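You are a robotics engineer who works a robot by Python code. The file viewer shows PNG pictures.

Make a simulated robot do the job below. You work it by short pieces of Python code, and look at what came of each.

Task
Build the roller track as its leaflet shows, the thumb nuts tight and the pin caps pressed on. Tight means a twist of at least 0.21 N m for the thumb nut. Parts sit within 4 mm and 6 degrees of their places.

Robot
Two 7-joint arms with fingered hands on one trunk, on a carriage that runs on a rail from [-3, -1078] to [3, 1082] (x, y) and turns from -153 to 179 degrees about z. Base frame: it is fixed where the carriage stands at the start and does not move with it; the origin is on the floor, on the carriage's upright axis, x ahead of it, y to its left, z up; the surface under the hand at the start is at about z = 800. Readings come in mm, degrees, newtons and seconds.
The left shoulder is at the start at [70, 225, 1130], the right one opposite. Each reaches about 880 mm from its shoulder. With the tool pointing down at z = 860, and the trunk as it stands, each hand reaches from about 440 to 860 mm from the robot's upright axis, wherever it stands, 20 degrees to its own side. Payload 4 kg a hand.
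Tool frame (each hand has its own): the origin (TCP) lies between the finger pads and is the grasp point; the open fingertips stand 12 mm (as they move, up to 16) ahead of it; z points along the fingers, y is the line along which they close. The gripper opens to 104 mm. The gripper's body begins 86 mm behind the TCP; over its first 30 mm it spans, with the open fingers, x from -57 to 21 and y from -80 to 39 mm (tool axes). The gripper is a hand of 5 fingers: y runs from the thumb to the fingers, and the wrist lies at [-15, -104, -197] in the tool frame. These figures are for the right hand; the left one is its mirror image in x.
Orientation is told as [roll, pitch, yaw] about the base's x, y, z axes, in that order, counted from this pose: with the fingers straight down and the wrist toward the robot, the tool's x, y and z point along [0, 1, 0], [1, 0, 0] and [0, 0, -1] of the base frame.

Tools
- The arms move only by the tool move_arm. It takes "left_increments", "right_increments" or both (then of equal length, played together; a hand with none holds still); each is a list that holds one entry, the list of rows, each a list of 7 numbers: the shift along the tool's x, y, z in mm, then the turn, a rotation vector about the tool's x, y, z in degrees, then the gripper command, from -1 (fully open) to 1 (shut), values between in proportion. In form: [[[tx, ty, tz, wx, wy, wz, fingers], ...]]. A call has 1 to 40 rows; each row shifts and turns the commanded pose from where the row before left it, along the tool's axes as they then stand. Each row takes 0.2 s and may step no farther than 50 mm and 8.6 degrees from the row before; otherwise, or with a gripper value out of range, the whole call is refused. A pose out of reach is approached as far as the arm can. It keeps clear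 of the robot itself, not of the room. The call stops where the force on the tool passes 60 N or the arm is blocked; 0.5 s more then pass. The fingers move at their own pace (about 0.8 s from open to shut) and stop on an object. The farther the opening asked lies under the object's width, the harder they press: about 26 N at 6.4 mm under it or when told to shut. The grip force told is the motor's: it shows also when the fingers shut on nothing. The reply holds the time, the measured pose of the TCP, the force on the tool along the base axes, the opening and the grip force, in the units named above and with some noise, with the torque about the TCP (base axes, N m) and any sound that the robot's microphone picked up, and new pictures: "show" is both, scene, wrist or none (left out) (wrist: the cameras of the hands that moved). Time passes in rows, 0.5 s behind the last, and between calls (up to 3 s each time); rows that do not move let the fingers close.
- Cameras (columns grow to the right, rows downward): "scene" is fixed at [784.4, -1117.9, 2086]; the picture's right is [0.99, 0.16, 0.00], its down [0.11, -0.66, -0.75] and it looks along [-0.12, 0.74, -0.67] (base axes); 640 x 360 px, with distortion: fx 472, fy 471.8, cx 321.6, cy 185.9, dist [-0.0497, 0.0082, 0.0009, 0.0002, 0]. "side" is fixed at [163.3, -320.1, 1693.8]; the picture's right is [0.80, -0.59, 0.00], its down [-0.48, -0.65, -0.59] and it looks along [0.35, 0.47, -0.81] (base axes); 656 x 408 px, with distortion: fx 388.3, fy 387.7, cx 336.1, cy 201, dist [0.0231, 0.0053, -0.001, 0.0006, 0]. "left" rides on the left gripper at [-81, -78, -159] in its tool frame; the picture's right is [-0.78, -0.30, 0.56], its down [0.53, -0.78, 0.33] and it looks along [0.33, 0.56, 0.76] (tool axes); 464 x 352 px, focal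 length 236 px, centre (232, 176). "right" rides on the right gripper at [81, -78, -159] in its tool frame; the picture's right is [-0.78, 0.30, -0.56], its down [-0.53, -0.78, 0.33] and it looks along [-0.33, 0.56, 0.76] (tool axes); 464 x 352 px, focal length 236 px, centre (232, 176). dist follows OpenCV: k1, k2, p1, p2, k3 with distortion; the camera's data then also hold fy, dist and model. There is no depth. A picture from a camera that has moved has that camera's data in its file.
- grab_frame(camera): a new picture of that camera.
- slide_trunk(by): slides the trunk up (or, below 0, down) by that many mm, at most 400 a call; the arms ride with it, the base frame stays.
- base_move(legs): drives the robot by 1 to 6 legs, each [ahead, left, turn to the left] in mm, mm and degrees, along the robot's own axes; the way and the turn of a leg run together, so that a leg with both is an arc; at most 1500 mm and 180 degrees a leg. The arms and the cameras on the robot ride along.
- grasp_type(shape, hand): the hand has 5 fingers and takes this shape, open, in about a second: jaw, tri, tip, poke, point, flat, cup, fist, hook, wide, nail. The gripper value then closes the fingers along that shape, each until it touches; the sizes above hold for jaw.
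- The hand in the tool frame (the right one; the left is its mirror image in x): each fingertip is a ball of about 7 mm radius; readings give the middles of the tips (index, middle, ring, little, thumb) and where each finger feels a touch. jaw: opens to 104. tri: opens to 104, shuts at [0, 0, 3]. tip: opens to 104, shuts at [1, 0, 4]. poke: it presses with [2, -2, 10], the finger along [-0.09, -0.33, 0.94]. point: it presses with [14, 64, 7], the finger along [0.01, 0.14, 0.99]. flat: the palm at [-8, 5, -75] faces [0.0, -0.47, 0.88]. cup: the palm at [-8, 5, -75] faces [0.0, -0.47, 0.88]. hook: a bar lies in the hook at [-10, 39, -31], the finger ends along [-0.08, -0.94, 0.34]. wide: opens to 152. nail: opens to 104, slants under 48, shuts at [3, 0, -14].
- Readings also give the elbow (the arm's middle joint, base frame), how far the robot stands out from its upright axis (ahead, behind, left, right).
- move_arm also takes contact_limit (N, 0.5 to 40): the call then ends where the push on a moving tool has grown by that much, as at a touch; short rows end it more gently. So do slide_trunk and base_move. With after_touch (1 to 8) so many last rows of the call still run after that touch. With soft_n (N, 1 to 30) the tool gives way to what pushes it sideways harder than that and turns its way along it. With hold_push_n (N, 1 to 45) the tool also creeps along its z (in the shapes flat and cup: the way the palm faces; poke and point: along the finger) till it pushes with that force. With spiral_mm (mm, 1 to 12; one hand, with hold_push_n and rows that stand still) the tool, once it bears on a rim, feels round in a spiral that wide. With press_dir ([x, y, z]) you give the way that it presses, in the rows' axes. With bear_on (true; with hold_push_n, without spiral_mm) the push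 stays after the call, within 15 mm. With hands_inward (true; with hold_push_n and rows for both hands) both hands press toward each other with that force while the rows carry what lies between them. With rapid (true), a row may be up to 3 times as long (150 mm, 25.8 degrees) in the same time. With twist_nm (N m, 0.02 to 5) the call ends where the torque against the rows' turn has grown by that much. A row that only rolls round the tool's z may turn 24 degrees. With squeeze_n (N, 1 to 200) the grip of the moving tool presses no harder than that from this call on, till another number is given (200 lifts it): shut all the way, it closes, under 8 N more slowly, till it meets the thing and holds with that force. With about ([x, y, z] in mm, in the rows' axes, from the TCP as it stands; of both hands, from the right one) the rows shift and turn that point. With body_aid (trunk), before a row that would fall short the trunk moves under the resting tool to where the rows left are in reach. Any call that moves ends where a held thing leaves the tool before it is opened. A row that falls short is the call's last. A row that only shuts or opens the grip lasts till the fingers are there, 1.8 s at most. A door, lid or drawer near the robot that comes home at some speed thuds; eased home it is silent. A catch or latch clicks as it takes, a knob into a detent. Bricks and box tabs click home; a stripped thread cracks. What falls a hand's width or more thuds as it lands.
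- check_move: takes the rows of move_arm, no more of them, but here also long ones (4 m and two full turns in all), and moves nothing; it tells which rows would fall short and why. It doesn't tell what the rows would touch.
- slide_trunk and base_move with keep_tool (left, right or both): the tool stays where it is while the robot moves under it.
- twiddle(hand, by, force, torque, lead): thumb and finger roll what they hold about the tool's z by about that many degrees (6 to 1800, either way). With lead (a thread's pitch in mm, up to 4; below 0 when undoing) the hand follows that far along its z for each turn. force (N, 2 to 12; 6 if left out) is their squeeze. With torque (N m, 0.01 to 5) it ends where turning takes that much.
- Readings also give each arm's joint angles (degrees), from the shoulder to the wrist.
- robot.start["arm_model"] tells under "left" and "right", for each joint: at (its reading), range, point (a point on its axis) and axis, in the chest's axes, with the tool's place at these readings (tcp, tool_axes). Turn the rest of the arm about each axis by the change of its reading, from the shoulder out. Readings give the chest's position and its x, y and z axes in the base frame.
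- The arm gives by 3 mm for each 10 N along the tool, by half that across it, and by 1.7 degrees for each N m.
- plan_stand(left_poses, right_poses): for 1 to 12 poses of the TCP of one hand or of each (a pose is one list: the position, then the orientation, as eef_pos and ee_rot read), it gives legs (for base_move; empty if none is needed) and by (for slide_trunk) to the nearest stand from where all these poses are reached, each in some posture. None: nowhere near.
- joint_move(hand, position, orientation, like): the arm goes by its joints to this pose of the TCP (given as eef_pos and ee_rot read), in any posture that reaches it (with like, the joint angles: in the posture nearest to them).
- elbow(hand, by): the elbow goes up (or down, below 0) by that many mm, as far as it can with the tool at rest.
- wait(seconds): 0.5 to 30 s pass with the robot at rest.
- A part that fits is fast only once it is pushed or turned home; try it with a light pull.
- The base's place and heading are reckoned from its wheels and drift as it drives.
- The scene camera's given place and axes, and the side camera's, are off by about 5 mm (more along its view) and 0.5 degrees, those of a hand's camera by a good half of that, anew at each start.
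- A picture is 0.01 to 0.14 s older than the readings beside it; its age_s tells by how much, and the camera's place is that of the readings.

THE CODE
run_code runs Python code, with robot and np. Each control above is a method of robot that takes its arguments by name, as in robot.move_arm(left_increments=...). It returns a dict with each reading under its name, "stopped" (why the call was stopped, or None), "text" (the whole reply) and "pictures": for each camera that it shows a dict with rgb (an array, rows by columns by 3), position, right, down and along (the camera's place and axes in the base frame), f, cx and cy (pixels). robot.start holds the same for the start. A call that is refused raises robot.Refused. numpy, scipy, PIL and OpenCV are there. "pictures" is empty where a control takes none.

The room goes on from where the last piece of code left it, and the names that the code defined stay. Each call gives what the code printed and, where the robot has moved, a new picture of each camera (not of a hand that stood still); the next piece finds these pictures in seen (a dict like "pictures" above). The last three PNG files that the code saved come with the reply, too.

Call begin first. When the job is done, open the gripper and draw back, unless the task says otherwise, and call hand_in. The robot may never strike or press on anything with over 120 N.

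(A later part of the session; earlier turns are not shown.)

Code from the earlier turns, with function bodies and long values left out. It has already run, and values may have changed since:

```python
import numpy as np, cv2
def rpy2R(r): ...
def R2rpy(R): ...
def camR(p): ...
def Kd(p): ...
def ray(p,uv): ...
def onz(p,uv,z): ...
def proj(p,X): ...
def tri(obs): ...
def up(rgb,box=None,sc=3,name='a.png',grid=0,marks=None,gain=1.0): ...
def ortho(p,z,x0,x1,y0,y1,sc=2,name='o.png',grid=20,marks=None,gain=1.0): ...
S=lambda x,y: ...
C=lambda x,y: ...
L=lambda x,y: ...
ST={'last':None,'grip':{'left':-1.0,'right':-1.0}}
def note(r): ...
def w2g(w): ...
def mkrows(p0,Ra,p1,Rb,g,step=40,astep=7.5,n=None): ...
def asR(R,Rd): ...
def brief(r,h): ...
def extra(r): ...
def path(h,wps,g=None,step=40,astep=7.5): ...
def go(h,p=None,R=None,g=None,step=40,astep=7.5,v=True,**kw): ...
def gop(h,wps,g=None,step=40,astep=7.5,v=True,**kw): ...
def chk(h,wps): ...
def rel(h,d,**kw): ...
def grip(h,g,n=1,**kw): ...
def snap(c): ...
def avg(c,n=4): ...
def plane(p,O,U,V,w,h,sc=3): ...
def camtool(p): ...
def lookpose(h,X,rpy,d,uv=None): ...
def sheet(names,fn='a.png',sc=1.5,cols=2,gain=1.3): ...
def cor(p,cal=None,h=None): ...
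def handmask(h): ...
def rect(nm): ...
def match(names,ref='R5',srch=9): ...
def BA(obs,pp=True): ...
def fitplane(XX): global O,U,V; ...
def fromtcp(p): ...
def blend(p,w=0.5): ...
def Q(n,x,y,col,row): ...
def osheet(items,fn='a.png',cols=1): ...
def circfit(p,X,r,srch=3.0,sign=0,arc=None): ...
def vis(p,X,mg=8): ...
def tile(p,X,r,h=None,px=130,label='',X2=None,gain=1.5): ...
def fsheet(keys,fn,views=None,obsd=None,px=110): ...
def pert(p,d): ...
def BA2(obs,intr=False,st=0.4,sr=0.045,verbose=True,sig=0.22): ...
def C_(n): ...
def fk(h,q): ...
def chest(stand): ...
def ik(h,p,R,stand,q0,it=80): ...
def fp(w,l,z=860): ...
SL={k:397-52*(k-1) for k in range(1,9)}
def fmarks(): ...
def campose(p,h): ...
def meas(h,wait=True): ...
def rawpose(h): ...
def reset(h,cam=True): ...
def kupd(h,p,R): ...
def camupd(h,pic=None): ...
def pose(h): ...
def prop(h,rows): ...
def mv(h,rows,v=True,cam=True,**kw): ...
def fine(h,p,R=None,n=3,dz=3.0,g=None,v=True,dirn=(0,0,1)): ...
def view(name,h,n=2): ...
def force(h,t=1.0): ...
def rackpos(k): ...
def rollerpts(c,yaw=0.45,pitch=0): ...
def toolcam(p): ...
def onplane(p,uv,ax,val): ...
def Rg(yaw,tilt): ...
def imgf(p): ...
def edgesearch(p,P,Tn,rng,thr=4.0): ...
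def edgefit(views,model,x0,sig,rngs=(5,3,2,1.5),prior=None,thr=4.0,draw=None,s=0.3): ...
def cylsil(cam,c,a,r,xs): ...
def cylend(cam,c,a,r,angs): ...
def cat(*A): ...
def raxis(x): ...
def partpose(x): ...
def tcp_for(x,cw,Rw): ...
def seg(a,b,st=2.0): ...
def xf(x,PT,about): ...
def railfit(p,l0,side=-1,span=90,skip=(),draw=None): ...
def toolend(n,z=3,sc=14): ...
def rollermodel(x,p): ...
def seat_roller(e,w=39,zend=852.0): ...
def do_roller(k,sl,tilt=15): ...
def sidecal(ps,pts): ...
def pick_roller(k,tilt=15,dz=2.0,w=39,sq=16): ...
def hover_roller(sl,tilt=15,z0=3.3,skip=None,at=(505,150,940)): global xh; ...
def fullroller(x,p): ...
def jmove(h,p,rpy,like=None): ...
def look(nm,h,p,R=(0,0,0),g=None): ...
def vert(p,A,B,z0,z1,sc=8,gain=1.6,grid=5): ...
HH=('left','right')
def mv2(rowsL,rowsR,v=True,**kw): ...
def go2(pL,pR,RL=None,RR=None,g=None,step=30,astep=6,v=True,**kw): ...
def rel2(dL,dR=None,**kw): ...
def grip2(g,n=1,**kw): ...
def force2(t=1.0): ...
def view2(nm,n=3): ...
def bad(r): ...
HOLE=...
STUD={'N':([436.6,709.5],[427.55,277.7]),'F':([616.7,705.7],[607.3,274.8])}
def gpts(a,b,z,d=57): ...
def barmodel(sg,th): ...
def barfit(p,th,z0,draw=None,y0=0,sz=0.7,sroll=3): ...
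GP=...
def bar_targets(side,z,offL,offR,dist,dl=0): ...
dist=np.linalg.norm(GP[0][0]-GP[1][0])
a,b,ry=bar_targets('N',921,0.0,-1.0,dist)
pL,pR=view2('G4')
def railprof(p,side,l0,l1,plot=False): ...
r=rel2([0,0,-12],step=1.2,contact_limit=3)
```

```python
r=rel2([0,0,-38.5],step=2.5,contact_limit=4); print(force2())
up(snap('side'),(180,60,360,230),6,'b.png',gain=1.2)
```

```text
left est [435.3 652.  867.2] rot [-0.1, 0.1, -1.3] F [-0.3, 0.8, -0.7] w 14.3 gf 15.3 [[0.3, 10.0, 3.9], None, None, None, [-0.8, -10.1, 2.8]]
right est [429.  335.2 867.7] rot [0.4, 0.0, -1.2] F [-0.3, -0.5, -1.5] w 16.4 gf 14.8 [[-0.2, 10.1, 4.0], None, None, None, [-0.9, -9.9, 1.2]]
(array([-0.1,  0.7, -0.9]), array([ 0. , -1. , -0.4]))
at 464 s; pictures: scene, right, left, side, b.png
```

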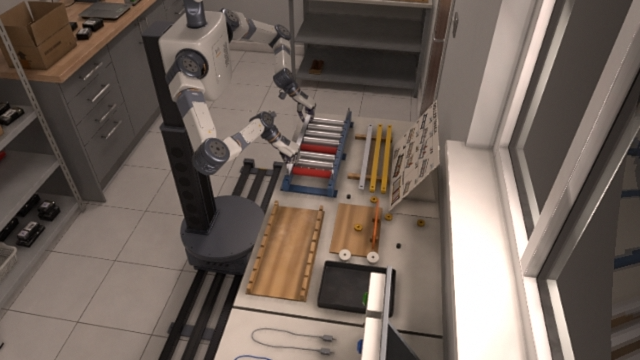

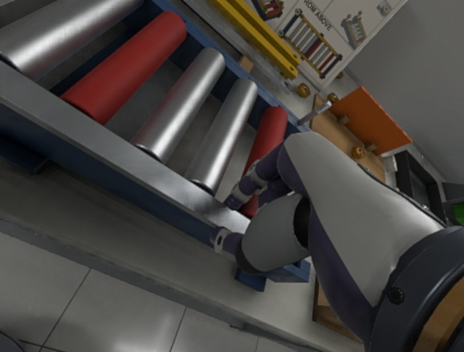

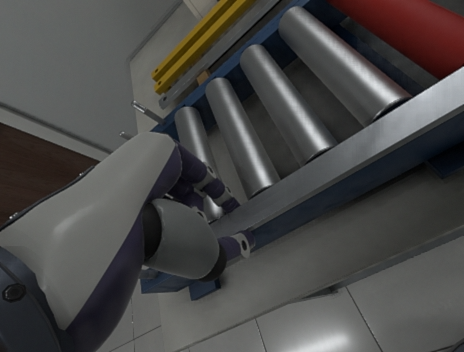

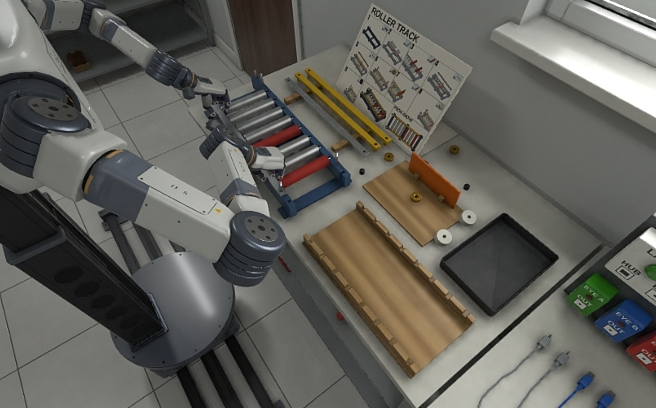

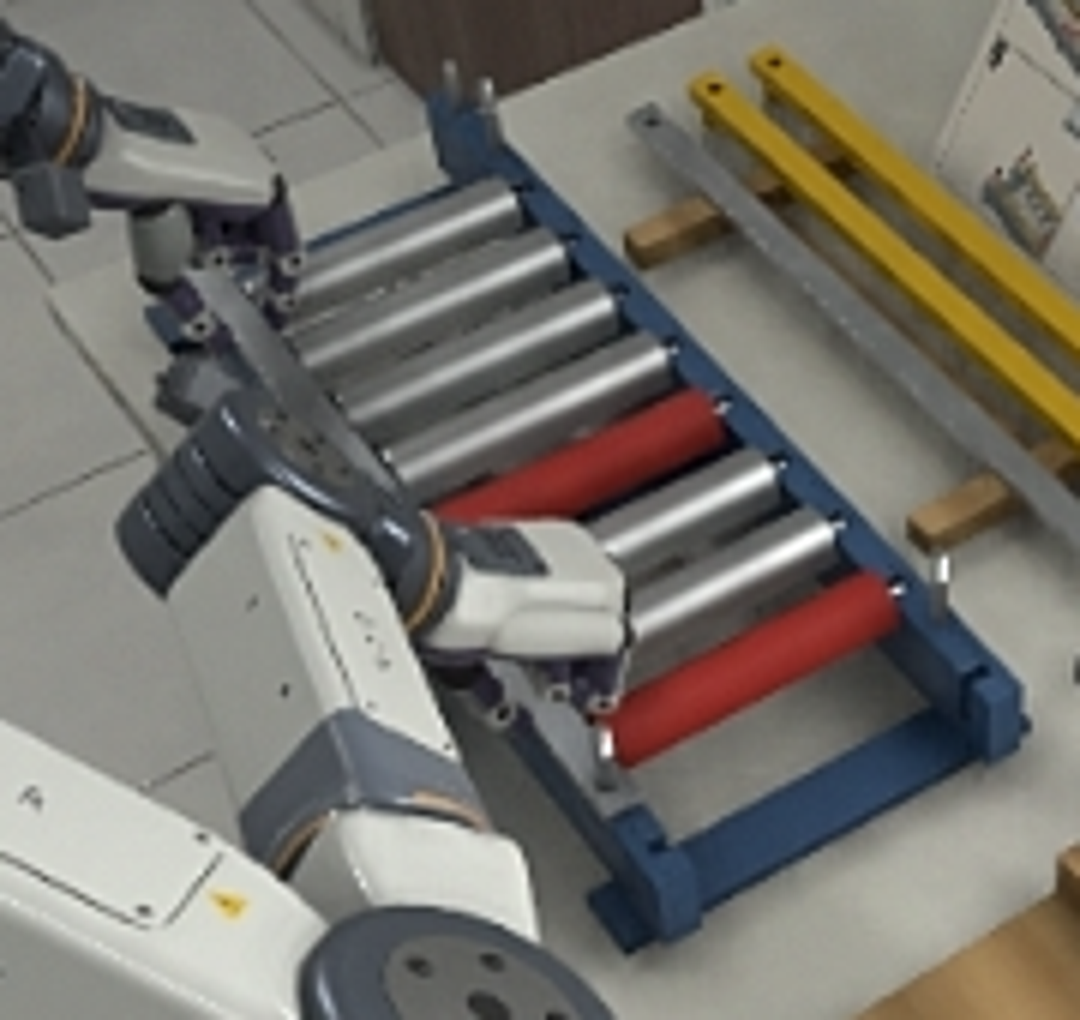

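```python
r=rel2([0,0,-0.8],v=False); r=grip2(w2g(28),v=False); r=rel2([0,0,25],step=5,contact_limit=4); assert not bad(r)
r=rel2([0,0,60],v=False)
def pick_bar(k,w=27,dx=0.0,pitch=0):
    global GP,dist
    A,B,top,th=HOLE[k]; zc=top-th/2; a,b,ry=gpts(A,B,zc+3); a[0]+=dx;b[0]+=dx; ry[1]=pitch
    zz=max(pose('left')[0][2],950)
    r=go2([a[0],a[1],zz],[b[0],b[1],zz],ry,ry,g=w2g(w),v=False); assert not bad(r)
    for dz in (60,45,35,28): r=go2(a+[0,0,dz],b+[0,0,dz],ry,ry,v=False,**({'contact_limit':4} if dz<50 else {})); assert not bad(r)
    if pitch==0:
        for p,q in zip(view2('G0'),(a,b)):
            x,info=barfit(p,th,pose(p['hand'])[0][2]-zc,sroll=.3); print(np.round(x,2).tolist(),info['inl']); q[0]=pose(p['hand'])[0][0]+x[0]+dx
    r=go2(a+[0,0,14],b+[0,0,14],ry,ry,step=4,contact_limit=4,v=False); assert not bad(r)
    r=go2(a,b,ry,ry,step=3,contact_limit=4); assert not bad(r)
    GP=[pose(h) for h in HH]; dist=np.linalg.norm(GP[0][0]-GP[1][0]); print('dist',dist,'centre off',(GP[0][0][1]+GP[1][0][1]-A[1]-B[1])/2)
    r=grip2(1,squeeze_n=15,v=False); r=grip2(1,2)
    r=rel2([0,0,20],step=4,v=False); assert not bad(r); f=force2(); print(f); assert f[0][2]<-0.4 and f[1][2]<-0.4
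pick_bar('g1',w=26,dx=-0.7)
pL,pR=view2('G2'); print([barfit(p,8,3) for p in (pL,pR)])
```

```text
left est [435.4 652.  891.5] rot [-0.1, 0.0, -1.3] F [-0.8, 0.5, 0.3] w 28.3 gf 0.1 None
right est [428.6 335.6 892.2] rot [0.4, 0.1, -1.2] F [0.5, 0.1, 0.2] w 26.8 gf 0.0 None
[0.81, 31.24, -0.02, -0.13, 0.02] 96
[0.02, 31.37, 0.12, 0.12, 0.03] 95
left est [724.2 663.3 824.9] rot [0.1, -0.1, -0.2] F [-0.6, 0.0, -0.2] w 26.7 gf 0.1 None
right est [722.8 346.8 825.2] rot [0.1, -0.5, -0.2] F [0.2, 0.7, 0.0] w 25.7 gf 0.0 None
dist 316.5452986337378 centre off 0.029735320182879832
left est [724.2 663.7 824.8] rot [0.1, -0.1, 0.0] F [0.0, 3.8, 0.7] w 15.3 gf 15.1 [[-4.2, 8.0, 3.5], None, None, None, [-1.6, -10.8, 3.2]]
right est [722.8 346.7 825.2] rot [0.0, -0.4, -0.2] F [-0.2, -2.6, -0.5] w 15.2 gf 14.6 [[1.9, 10.4, 3.4], None, None, None, [0.1, -8.6, 3.3]]
(array([-0.2,  2.9, -1. ]), array([-0.1, -2.9, -0.9]))
[(array([-1.1,  3.3, -0.1, -0.1,  1.9]), {'n': 79, 'inl': 79, 'med': 0.06, 'sd': [0.35, 0.64, 0.17, 0.29, 0.82]}), (array([ 1. ,  3.1, -0.1,  0. ,  2.1]), {'n': 77, 'inl': 77, 'med': 0.06, 'sd': [0.38, 0.66, 0.18, 0.29, 0.81]})]
at 484 s; pictures: scene, right, left, side
```

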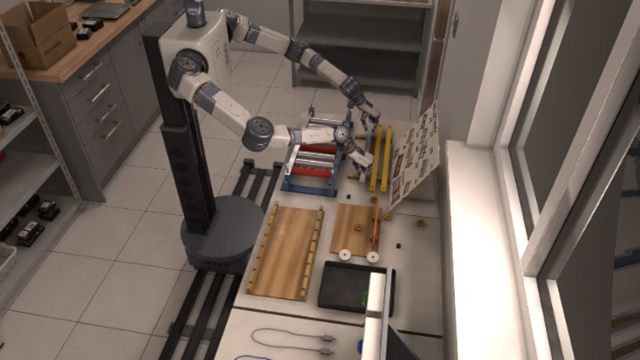

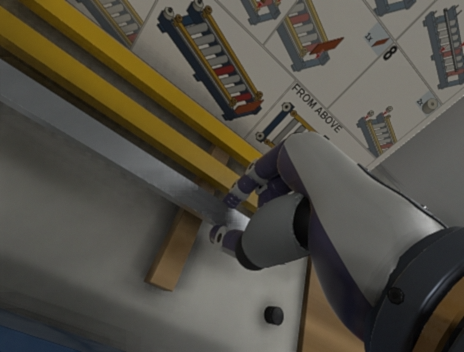

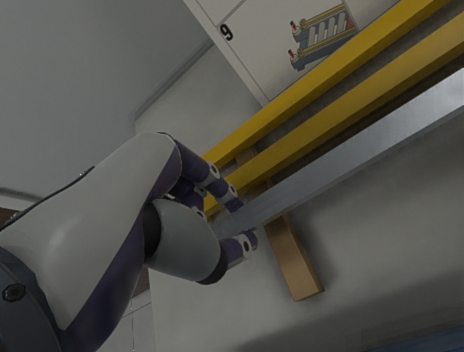

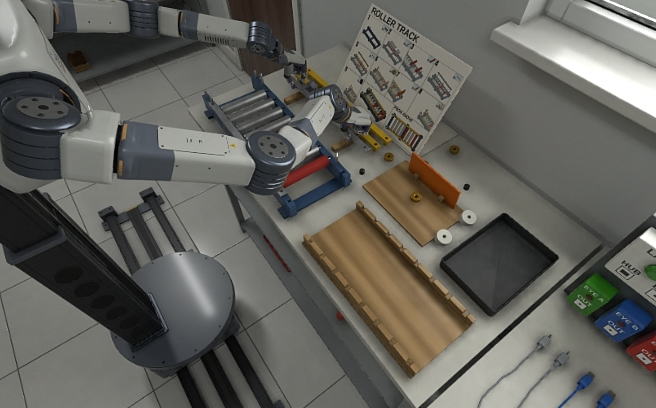

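```python
def inhand(th,nm='G2'):
    ps=view2(nm); xs=[barfit(p,th,3,sz=.4)[0] for p in ps]; print('in hand',[np.round(x,2).tolist() for x in xs]); return ps,xs
def hover_bar(side,th,below,seamref):
    """below: how far the bar's lowest point lies under the TCP"""
    zt=908+below+6
    r=rel2([0,0,zt+15-pose('left')[0][2]],step=15,v=False); assert not bad(r)
    a,b,ry=bar_targets(side,zt,0,0,dist,-0.3)
    r=go2(a+[0,0,15],b+[0,0,15],ry,ry,step=20,v=False); assert not bad(r)
    ps,xs=inhand(th); a,b,ry=bar_targets(side,zt,xs[0][0],xs[1][0],dist,-0.3)
    for dz in (10,5,0): r=go2(a+[0,0,dz],b+[0,0,dz],ry,ry,v=dz==0)
    print(force2()); ps,xs=inhand(th,'G4'); sg=1 if side=='F' else -1
    a,b,ry=bar_targets(side,zt,xs[0][0],xs[1][0],dist,-0.3)
    print('map error L',pose('left')[0]-a,'R',pose('right')[0]-b)
    print(railprof(ps[0],sg,225,360)); print(railprof(ps[1],sg,70,205))
    x0=405 if side=='N' else 580
    osheet([ortho(ps[0],860,x0,x0+65,500,760,5,None,0,marks=fmarks(),gain=1.8),ortho(ps[1],860,x0-5,x0+60,230,490,5,None,0,marks=fmarks(),gain=1.8)],'a.png')
    up(snap('side'),(200,50,380,220),6,'b.png',gain=1.2)
    return a,b
a,b=hover_bar('F',8,7,0)
```

```text
in hand [[-0.87, 3.3, -0.07, -0.29, 1.24], [1.24, 3.12, -0.6, 0.15, -0.56]]
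left est [616.5 648.3 921.3] rot [0.0, -0.2, -1.2] F [-0.5, 7.0, -0.1] w 14.6 gf 15.2 [[-3.6, 9.0, 3.9], None, None, None, [-3.4, -10.7, 2.7]]
right est [607.2 331.4 920.7] rot [-0.1, -0.1, -1.0] F [0.8, -6.9, -0.2] w 13.9 gf 15.0 [[2.6, 11.1, 4.5], None, None, None, [0.0, -8.3, 3.0]]
(array([ 0.1,  7.4, -0.8]), array([ 0. , -7.6, -1. ]))
in hand [[-0.93, 3.3, 0.13, -0.29, 1.14], [-1.16, 2.98, 0.35, -0.04, -5.55]]
map error L [0.1 0.1 0.3] R [-2.5 -0.3 -0.3]
(array([ 0.4, -0.2,  0.2]), [(-6.2, 4.2), (-6.5, 4.2), (-6.2, 6.2)])
(array([1. , 0.4, 0.8]), [(-6.0, 4.5), (-5.8, 4.8), (-5.8, 6.5)])
at 493 s; pictures: scene, right, left, side, a.png, b.png
```

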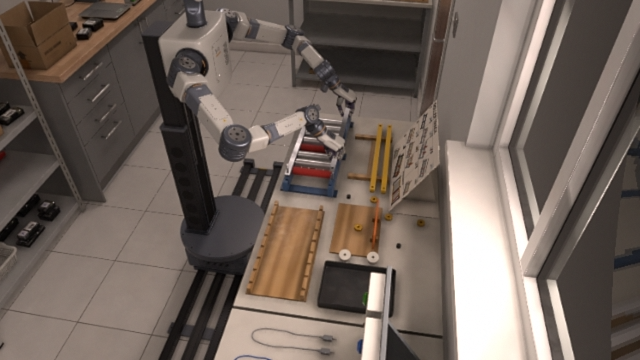

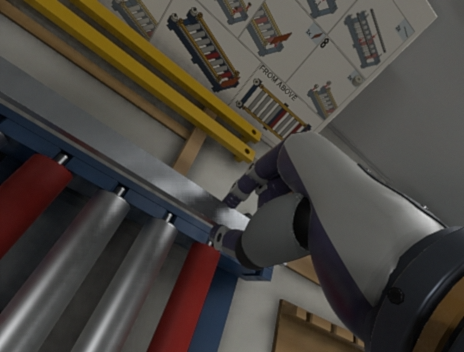

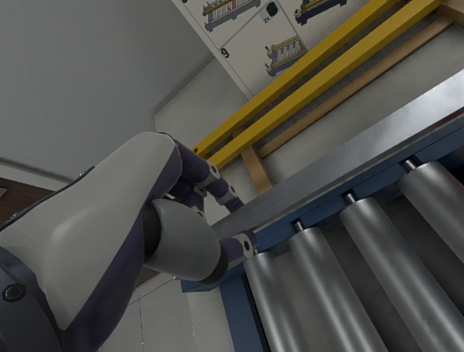

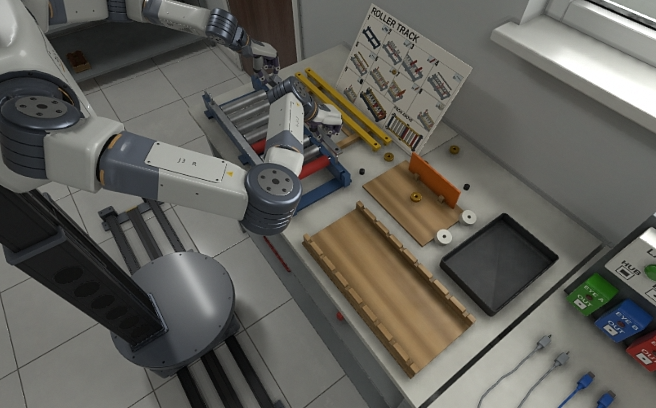

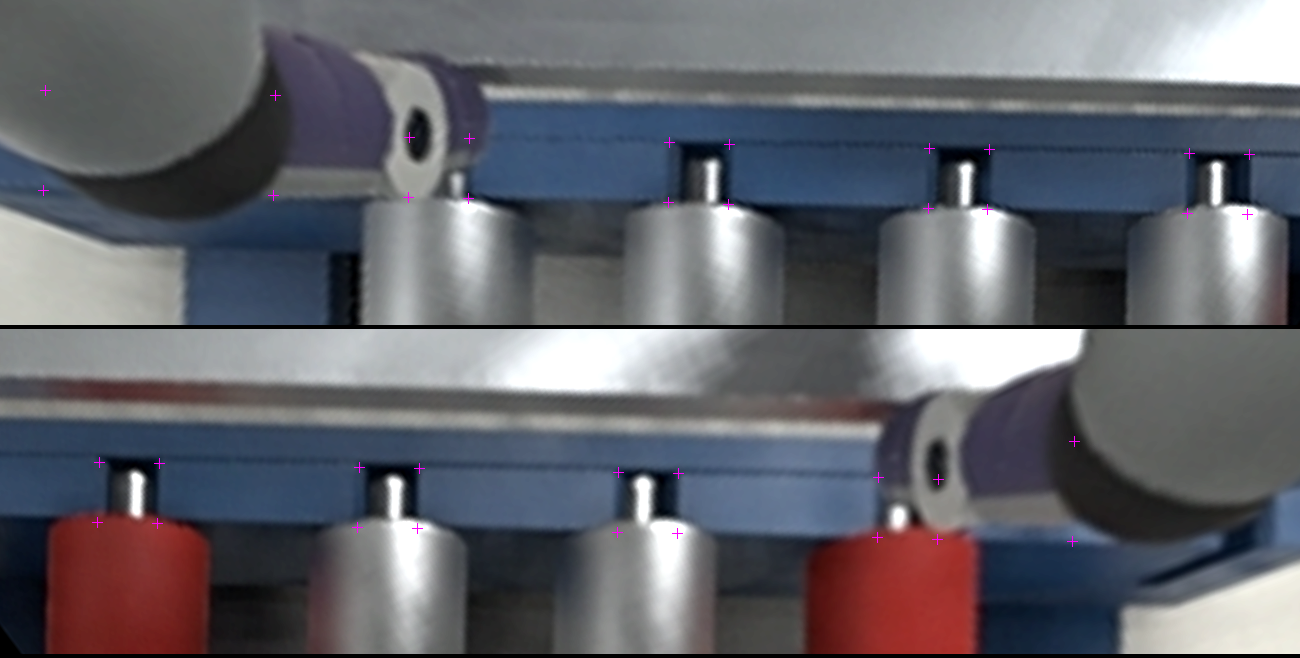

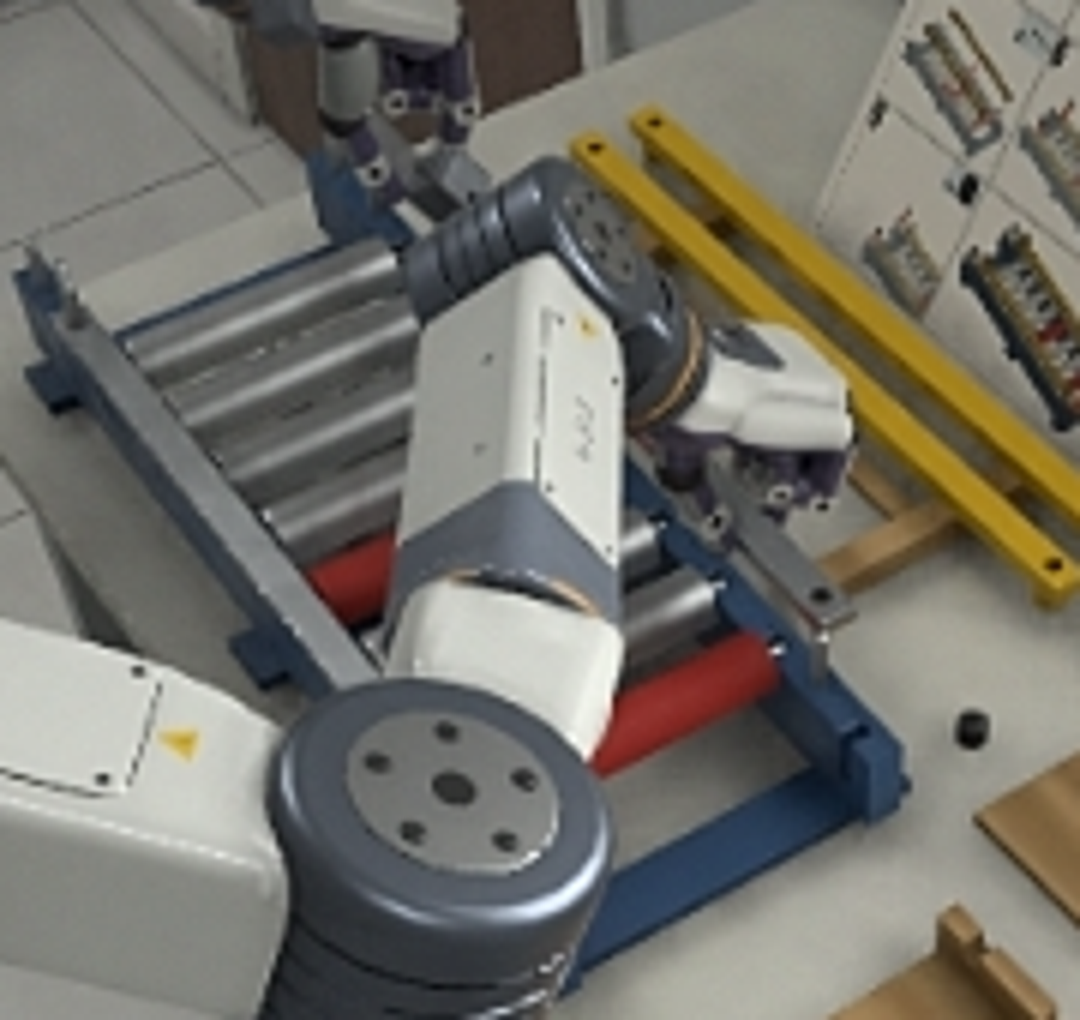

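```python
def relieve(n=3):
    for i in range(n):
        fL,fR=force2(); f=(fL[1]-fR[1])/2
        if abs(f)<1.5: break
        rel2([0,f*0.2,0],[0,-f*0.2,0],v=False)
    print('internal',round(f,1),'dist',np.linalg.norm(pose('left')[0]-pose('right')[0]))
relieve()
ps=view2('G4'); print(barfit(ps[0],8,3,'a.png',y0=-1,sz=.4,sroll=1.5)); print(barfit(ps[1],8,3,'b.png',y0=1,sz=.4,sroll=1.5)); print(ST['last']['left_touch'],ST['last']['right_touch'])
```

```text
internal 3.5 dist 322.198956231095
(array([-1. ,  3.3,  0. , -0.3,  0.8]), {'n': 90, 'inl': 73, 'med': 0.13, 'sd': [0.24, 0.39, 0.15, 0.29, 0.68]})
(array([ 1.3,  3.1,  0. ,  0.1, -0.1]), {'n': 86, 'inl': 70, 'med': 0.08, 'sd': [0.24, 0.39, 0.15, 0.29, 0.7]})
[[-3.6, 9.6, 2.9], None, None, None, [-4.3, -11.2, 3.1]] [[2.1, 10.8, 3.6], None, None, None, [0.8, -9.4, 3.3]]
at 499 s; pictures: scene, side, a.png, b.png
```

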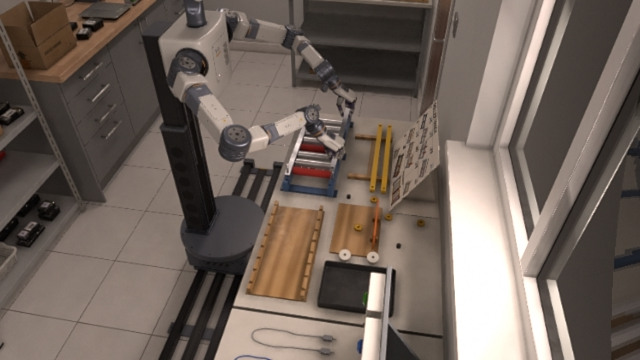

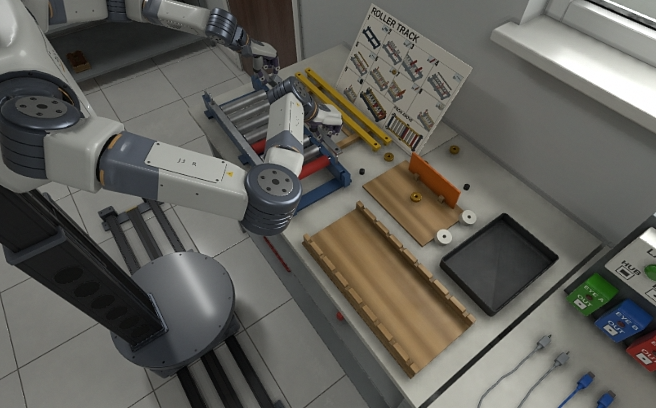

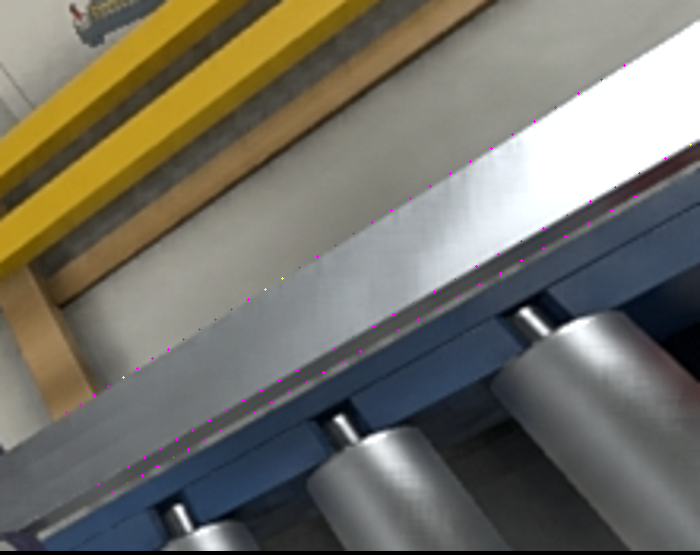

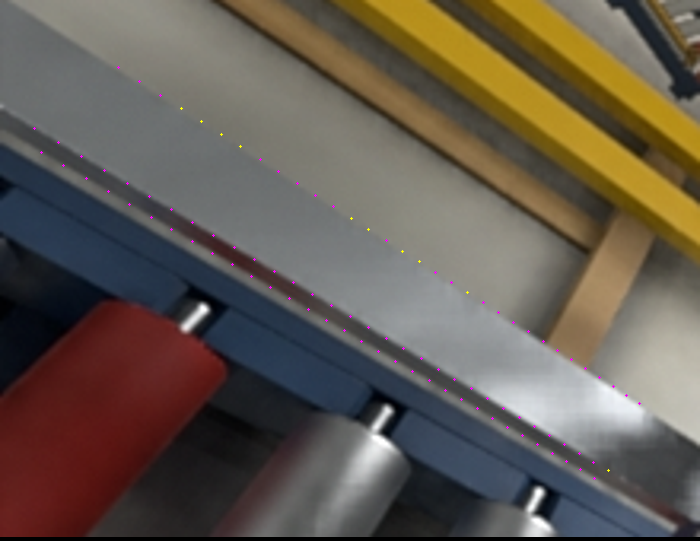

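```python
relieve()
def darkspot(p,X,r=2.2):
    I=p['rgb'].astype(float).mean(-1); uv=proj(p,X)
    for it in range(6):
        u0,v0=np.round(uv).astype(int); vv,uu=np.mgrid[v0-5:v0+6,u0-5:u0+6]; d=np.hypot(uu-uv[0],vv-uv[1]); J=I[v0-5:v0+6,u0-5:u0+6]
        bg=np.median(J[(d>r)&(d<r+1)]); w=np.clip(bg*0.92-J,0,None)*np.clip(r+.7-d,0,1); uv=np.array([(w*uu).sum(),(w*vv).sum()])/w.sum()
    return uv
ps=cor(dict(avg('side',6),hand='side'))
mk=[]
for k in('y2','y1'):
    for j in (0,1):
        X=np.r_[HOLE[k][j],830]; uv=darkspot(ps,X); mk.append(uv); print(k,j,onz(ps,uv,830)-X)
zt=pose('right')[0][2]-3.1+4
X=np.r_[STUD['F'][1],zt]; uv=darkspot(ps,X); mk.append(uv); print('hole - stud',onz(ps,uv,zt)-X, pose('left')[0],pose('right')[0])
up(ps,(310,120,400,175),12,'a.png',marks=np.array(mk+[proj(ps,np.r_[STUD['F'][1],908])]),gain=1.3)
print(ST['last']['left_touch'],ST['last']['right_touch'])
```

```text
internal 1.3 dist 323.1241663901462
y2 0 [-0.2 -1.5  0. ]
y2 1 [ 0.5  0.4 -0. ]
y1 0 [-3.4 -3.1  0. ]
y1 1 [0.5 0.4 0. ]
hole - stud [-2.1 -2.4  0. ] [616.5 651.5 921.5] [607.1 328.5 920.3]
[[-4.5, 9.0, 4.2], None, None, None, [-4.7, -11.2, 2.8]] [[3.1, 11.2, 3.8], None, None, None, [0.8, -9.0, 2.8]]
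at 503 s; pictures: scene, side, a.png
```

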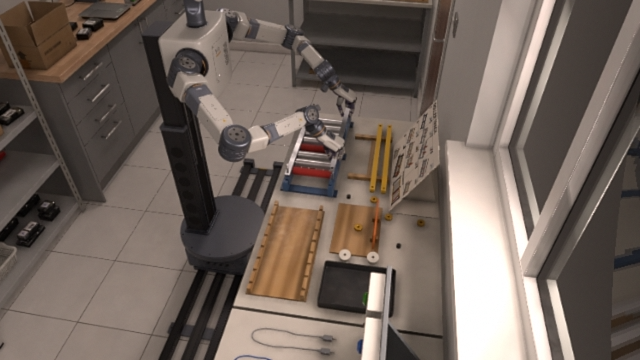

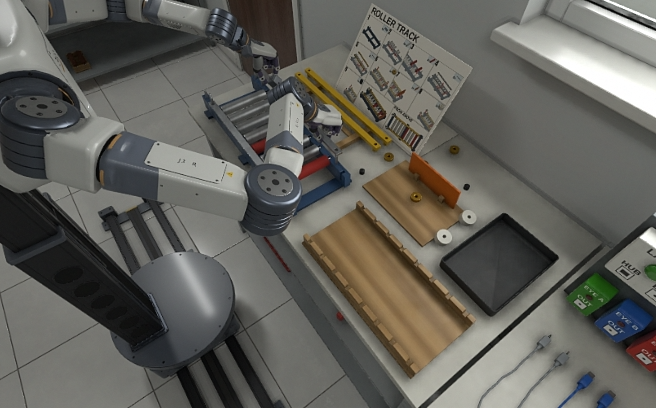

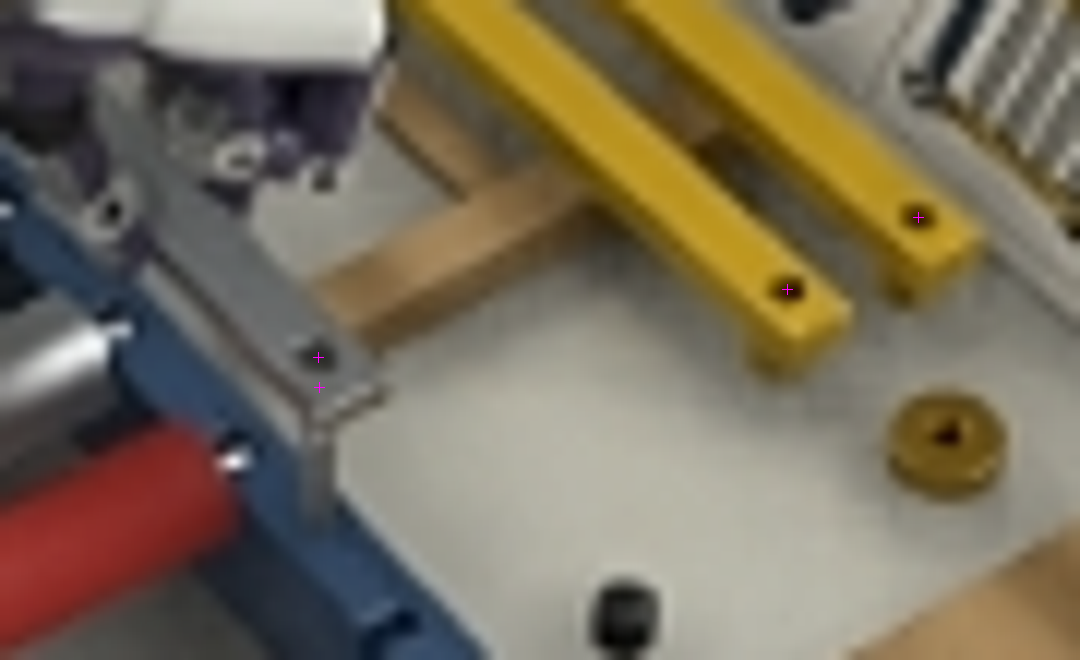

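```python
r=rel2([0,0.9,-4],[0.6,0.9,-3],v=False)
r=rel2([0,0,-12],step=1.2,contact_limit=3); print(force2())
```

```text
left est [616.6 651.8 905.5] rot [-0.3, -0.3, -1.3] F [-0.1, -0.6, -0.7] w 14.6 gf 14.7 [[-5.0, 9.4, 4.6], None, None, None, [-4.1, -11.0, 3.6]]
right est [607.6 329.8 905.5] rot [0.2, -0.1, -1.3] F [-0.1, -0.1, -1.0] w 15.0 gf 15.1 [[2.2, 11.6, 4.0], None, None, None, [1.8, -8.6, 3.0]]
(array([ 0. , -0.1, -1.2]), array([ 0.1,  0.3, -0.5]))
at 507 s; pictures: scene, right, left, side
```

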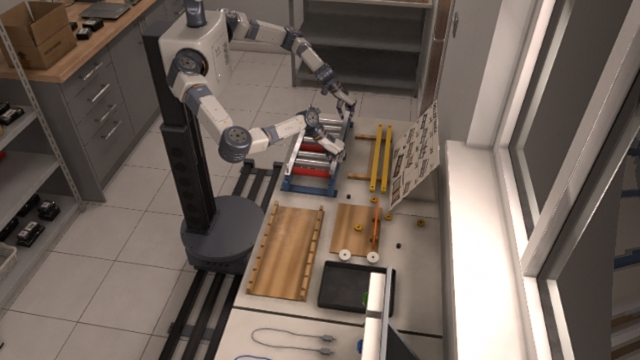

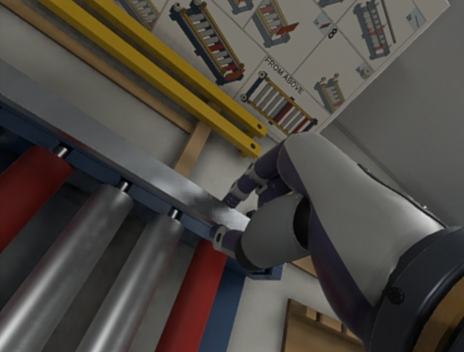

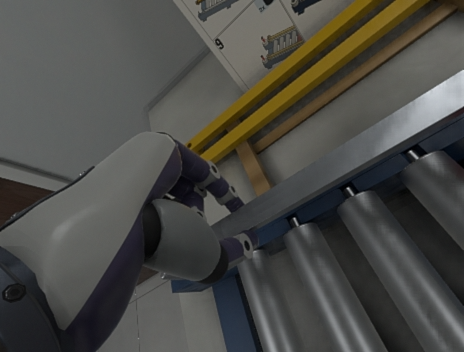

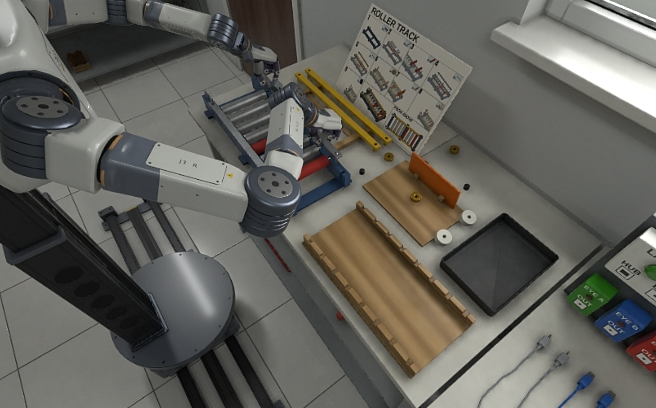

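```python
r=rel2([0,0,-37],step=2.5,contact_limit=4); print(force2())
if pose('left')[0][2]<872:
    r=grip2(w2g(28)); r=rel2([0,0,25],step=5,contact_limit=4); assert not bad(r)
    r=rel2([0,0,70],v=False)
up(snap('side'),(200,50,380,220),6,'b.png',gain=1.2)
```

```text
left est [616.3 650.6 874. ] rot [-0.4, -0.3, -1.3] F [0.8, -0.2, -0.6] w 14.6 gf 14.9 [[-3.9, 8.7, 3.1], None, None, None, [-4.4, -11.1, 2.7]]
right est [607.4 331.2 875.9] rot [0.2, -0.1, -1.2] F [1.0, 2.5, 0.0] w 16.0 gf 14.8 [[-1.1, 11.2, 3.1], None, None, None, [0.3, -8.7, 3.4]]
!! stopped in row 15 (right hand): the force on the tool changed by as much as was asked; the commanded pose now lies on the row's line, as far along as the tool got left_touch: [[-3.9, 8.7, 3.1], -, -, -, [-4.4, -11.1, 2.7]] | right_touch: [[-1.1, 11.2, 3.1], -, -, -, [0.3, -8.7, 3.4]] | left joints allow a turn about the tool's z of: [130.0, -140.0] | right joints allow a turn about the tool's z of: [140.0, -140.0] | stopped in row 15 (right hand): the force on the tool changed by as much as was asked; the commanded pose now lies on the row's line, as far along as the tool got
(array([ 0.1, -0.6,  0.5]), array([0.7, 2.2, 1. ]))
at 511 s; pictures: scene, right, left, side, b.png
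```

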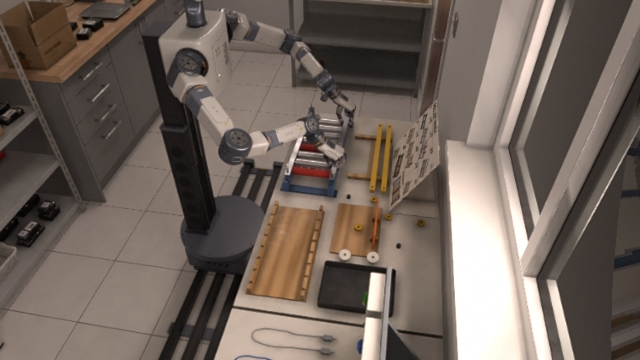

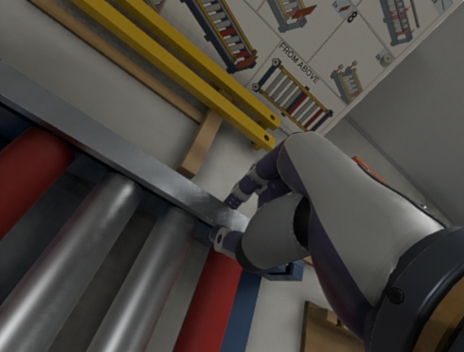

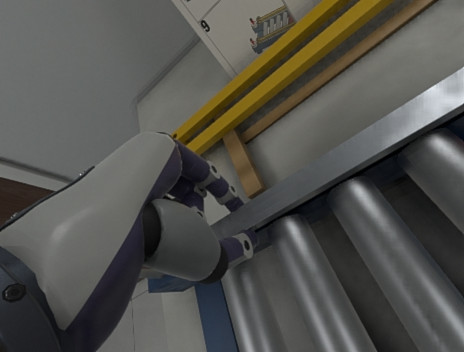

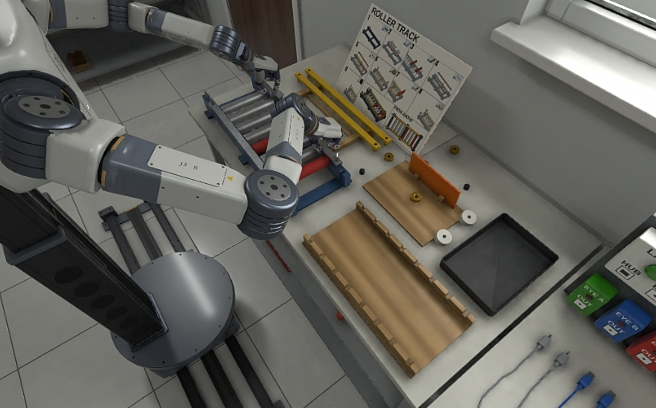

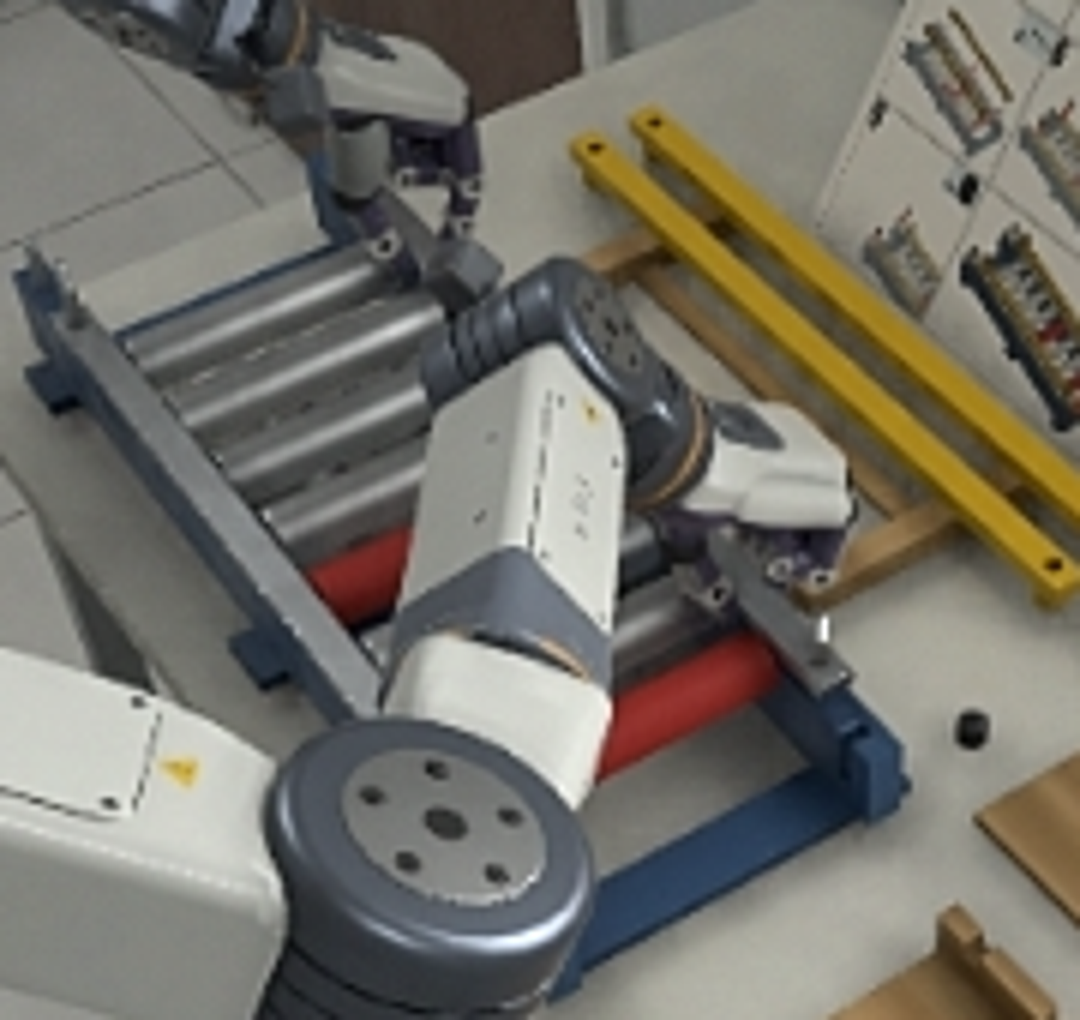

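```python
r=rel2([0,0,1.5],v=False); r=grip2(w2g(27)); print(extra(r)); r=rel2([0,0,25],step=5,contact_limit=4); assert not bad(r)
r=rel2([0,0,60],v=False)
pL,pR=view2('G5')
osheet([vert(pL,fp(80,400),fp(80,220),845,880,6),vert(pR,fp(80,210),fp(80,30),845,880,6)],'a.png')
up(snap('scene'),(270,95,400,205),8,'b.png',gain=1.2)
```

```text
left est [616.4 650.8 875.2] rot [-0.3, -0.3, -1.3] F [-0.9, 0.1, -0.6] w 28.9 gf 0.1 None
right est [607.8 330.  877.4] rot [0.2, -0.1, -1.3] F [0.5, -0.6, -0.1] w 27.4 gf 0.0 None
left_mean force: [-0.06, -0.2, -0.54] | right_mean force: [0.21, 0.82, -0.61] | left joints allow a turn about the tool's z of: [130.0, -140.0] | right joints allow a turn about the tool's z of: [140.0, -140.0]
left est [616.4 651.3 900.5] rot [-0.3, -0.3, -1.3] F [0.8, -0.2, 0.0] w 28.5 gf 0.1 None
right est [607.6 330.3 902.3] rot [0.2, -0.1, -1.3] F [-0.4, 0.4, 0.5] w 27.3 gf 0.0 None
at 516 s; pictures: scene, right, left, side, a.png, b.png
```

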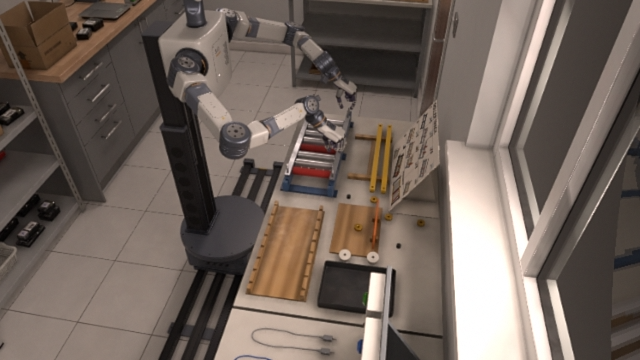

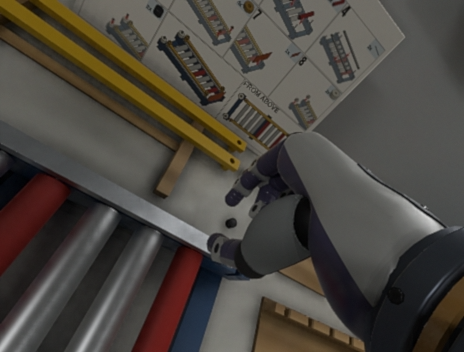

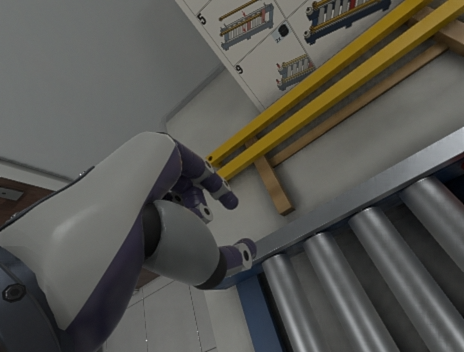

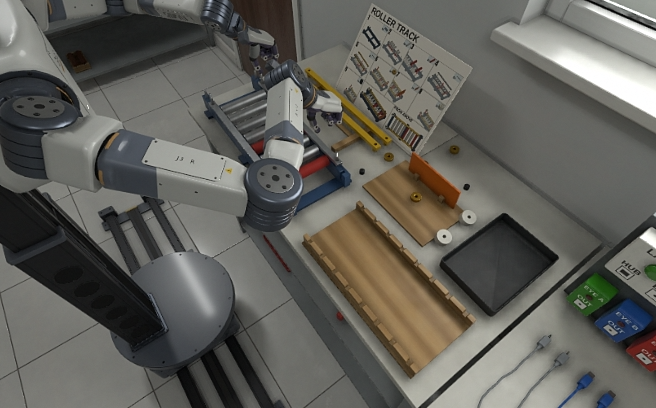

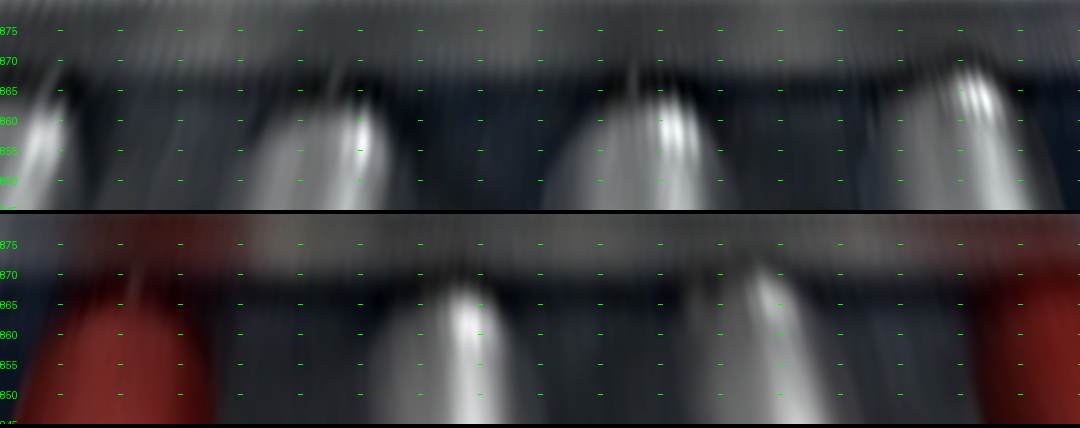

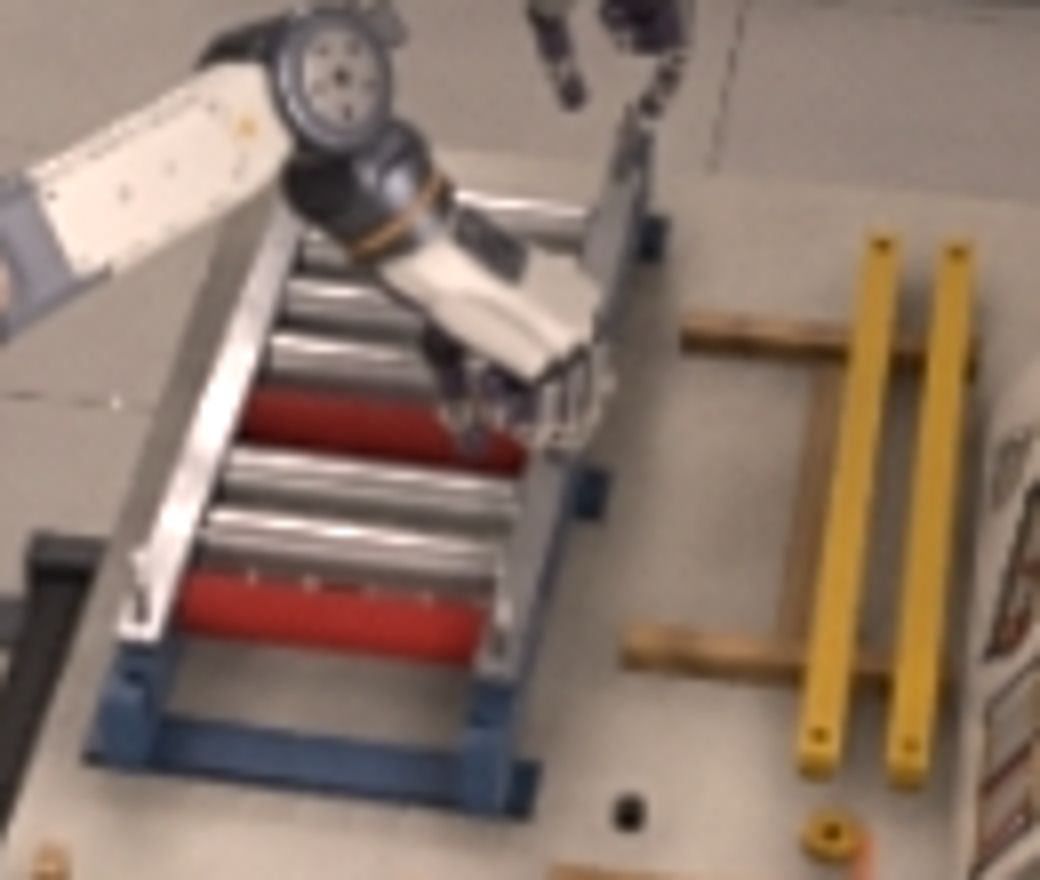

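```python
r=go2([690,690,975],[683,290,975],[0,0,0],[0,0,0],v=False); r=rel2([0,0,-5],v=False)
pL,pR=view2('G6',4); print(pL['position'],pR['position'])
osheet([ortho(pL,868,580,635,480,740,5.5,None,0,marks=[fp(w,l) for w in(80,100) for l in range(0,440,26)],gain=1.8),ortho(pR,868,575,630,250,510,5.5,None,0,marks=[fp(w,l) for w in(80,100) for l in range(0,440,26)],gain=1.8)],'a.png')
r=go2([520,690,975],[513,290,975],[0,0,0],[0,0,0],v=False); r=rel2([0,0,-5],v=False)
pL,pR=view2('G7',4)
osheet([vert(pL,fp(80,450),fp(80,220),845,885,6),vert(pR,fp(80,210),fp(80,-20),845,885,6)],'b.png')
osheet([ortho(pL,868,410,465,480,740,5.5,None,0,marks=[fp(w,l) for w in(-80,-100) for l in range(0,440,26)],gain=1.8),ortho(pR,868,405,460,250,510,5.5,None,0,marks=[fp(w,l) for w in(-80,-100) for l in range(0,440,26)],gain=1.8)],'c.png')
```

```text
[ 616.   611.9 1125.1] [ 602.3  368.9 1131.7]
at 522 s; pictures: scene, right, left, side, a.png, b.png, c.png
```

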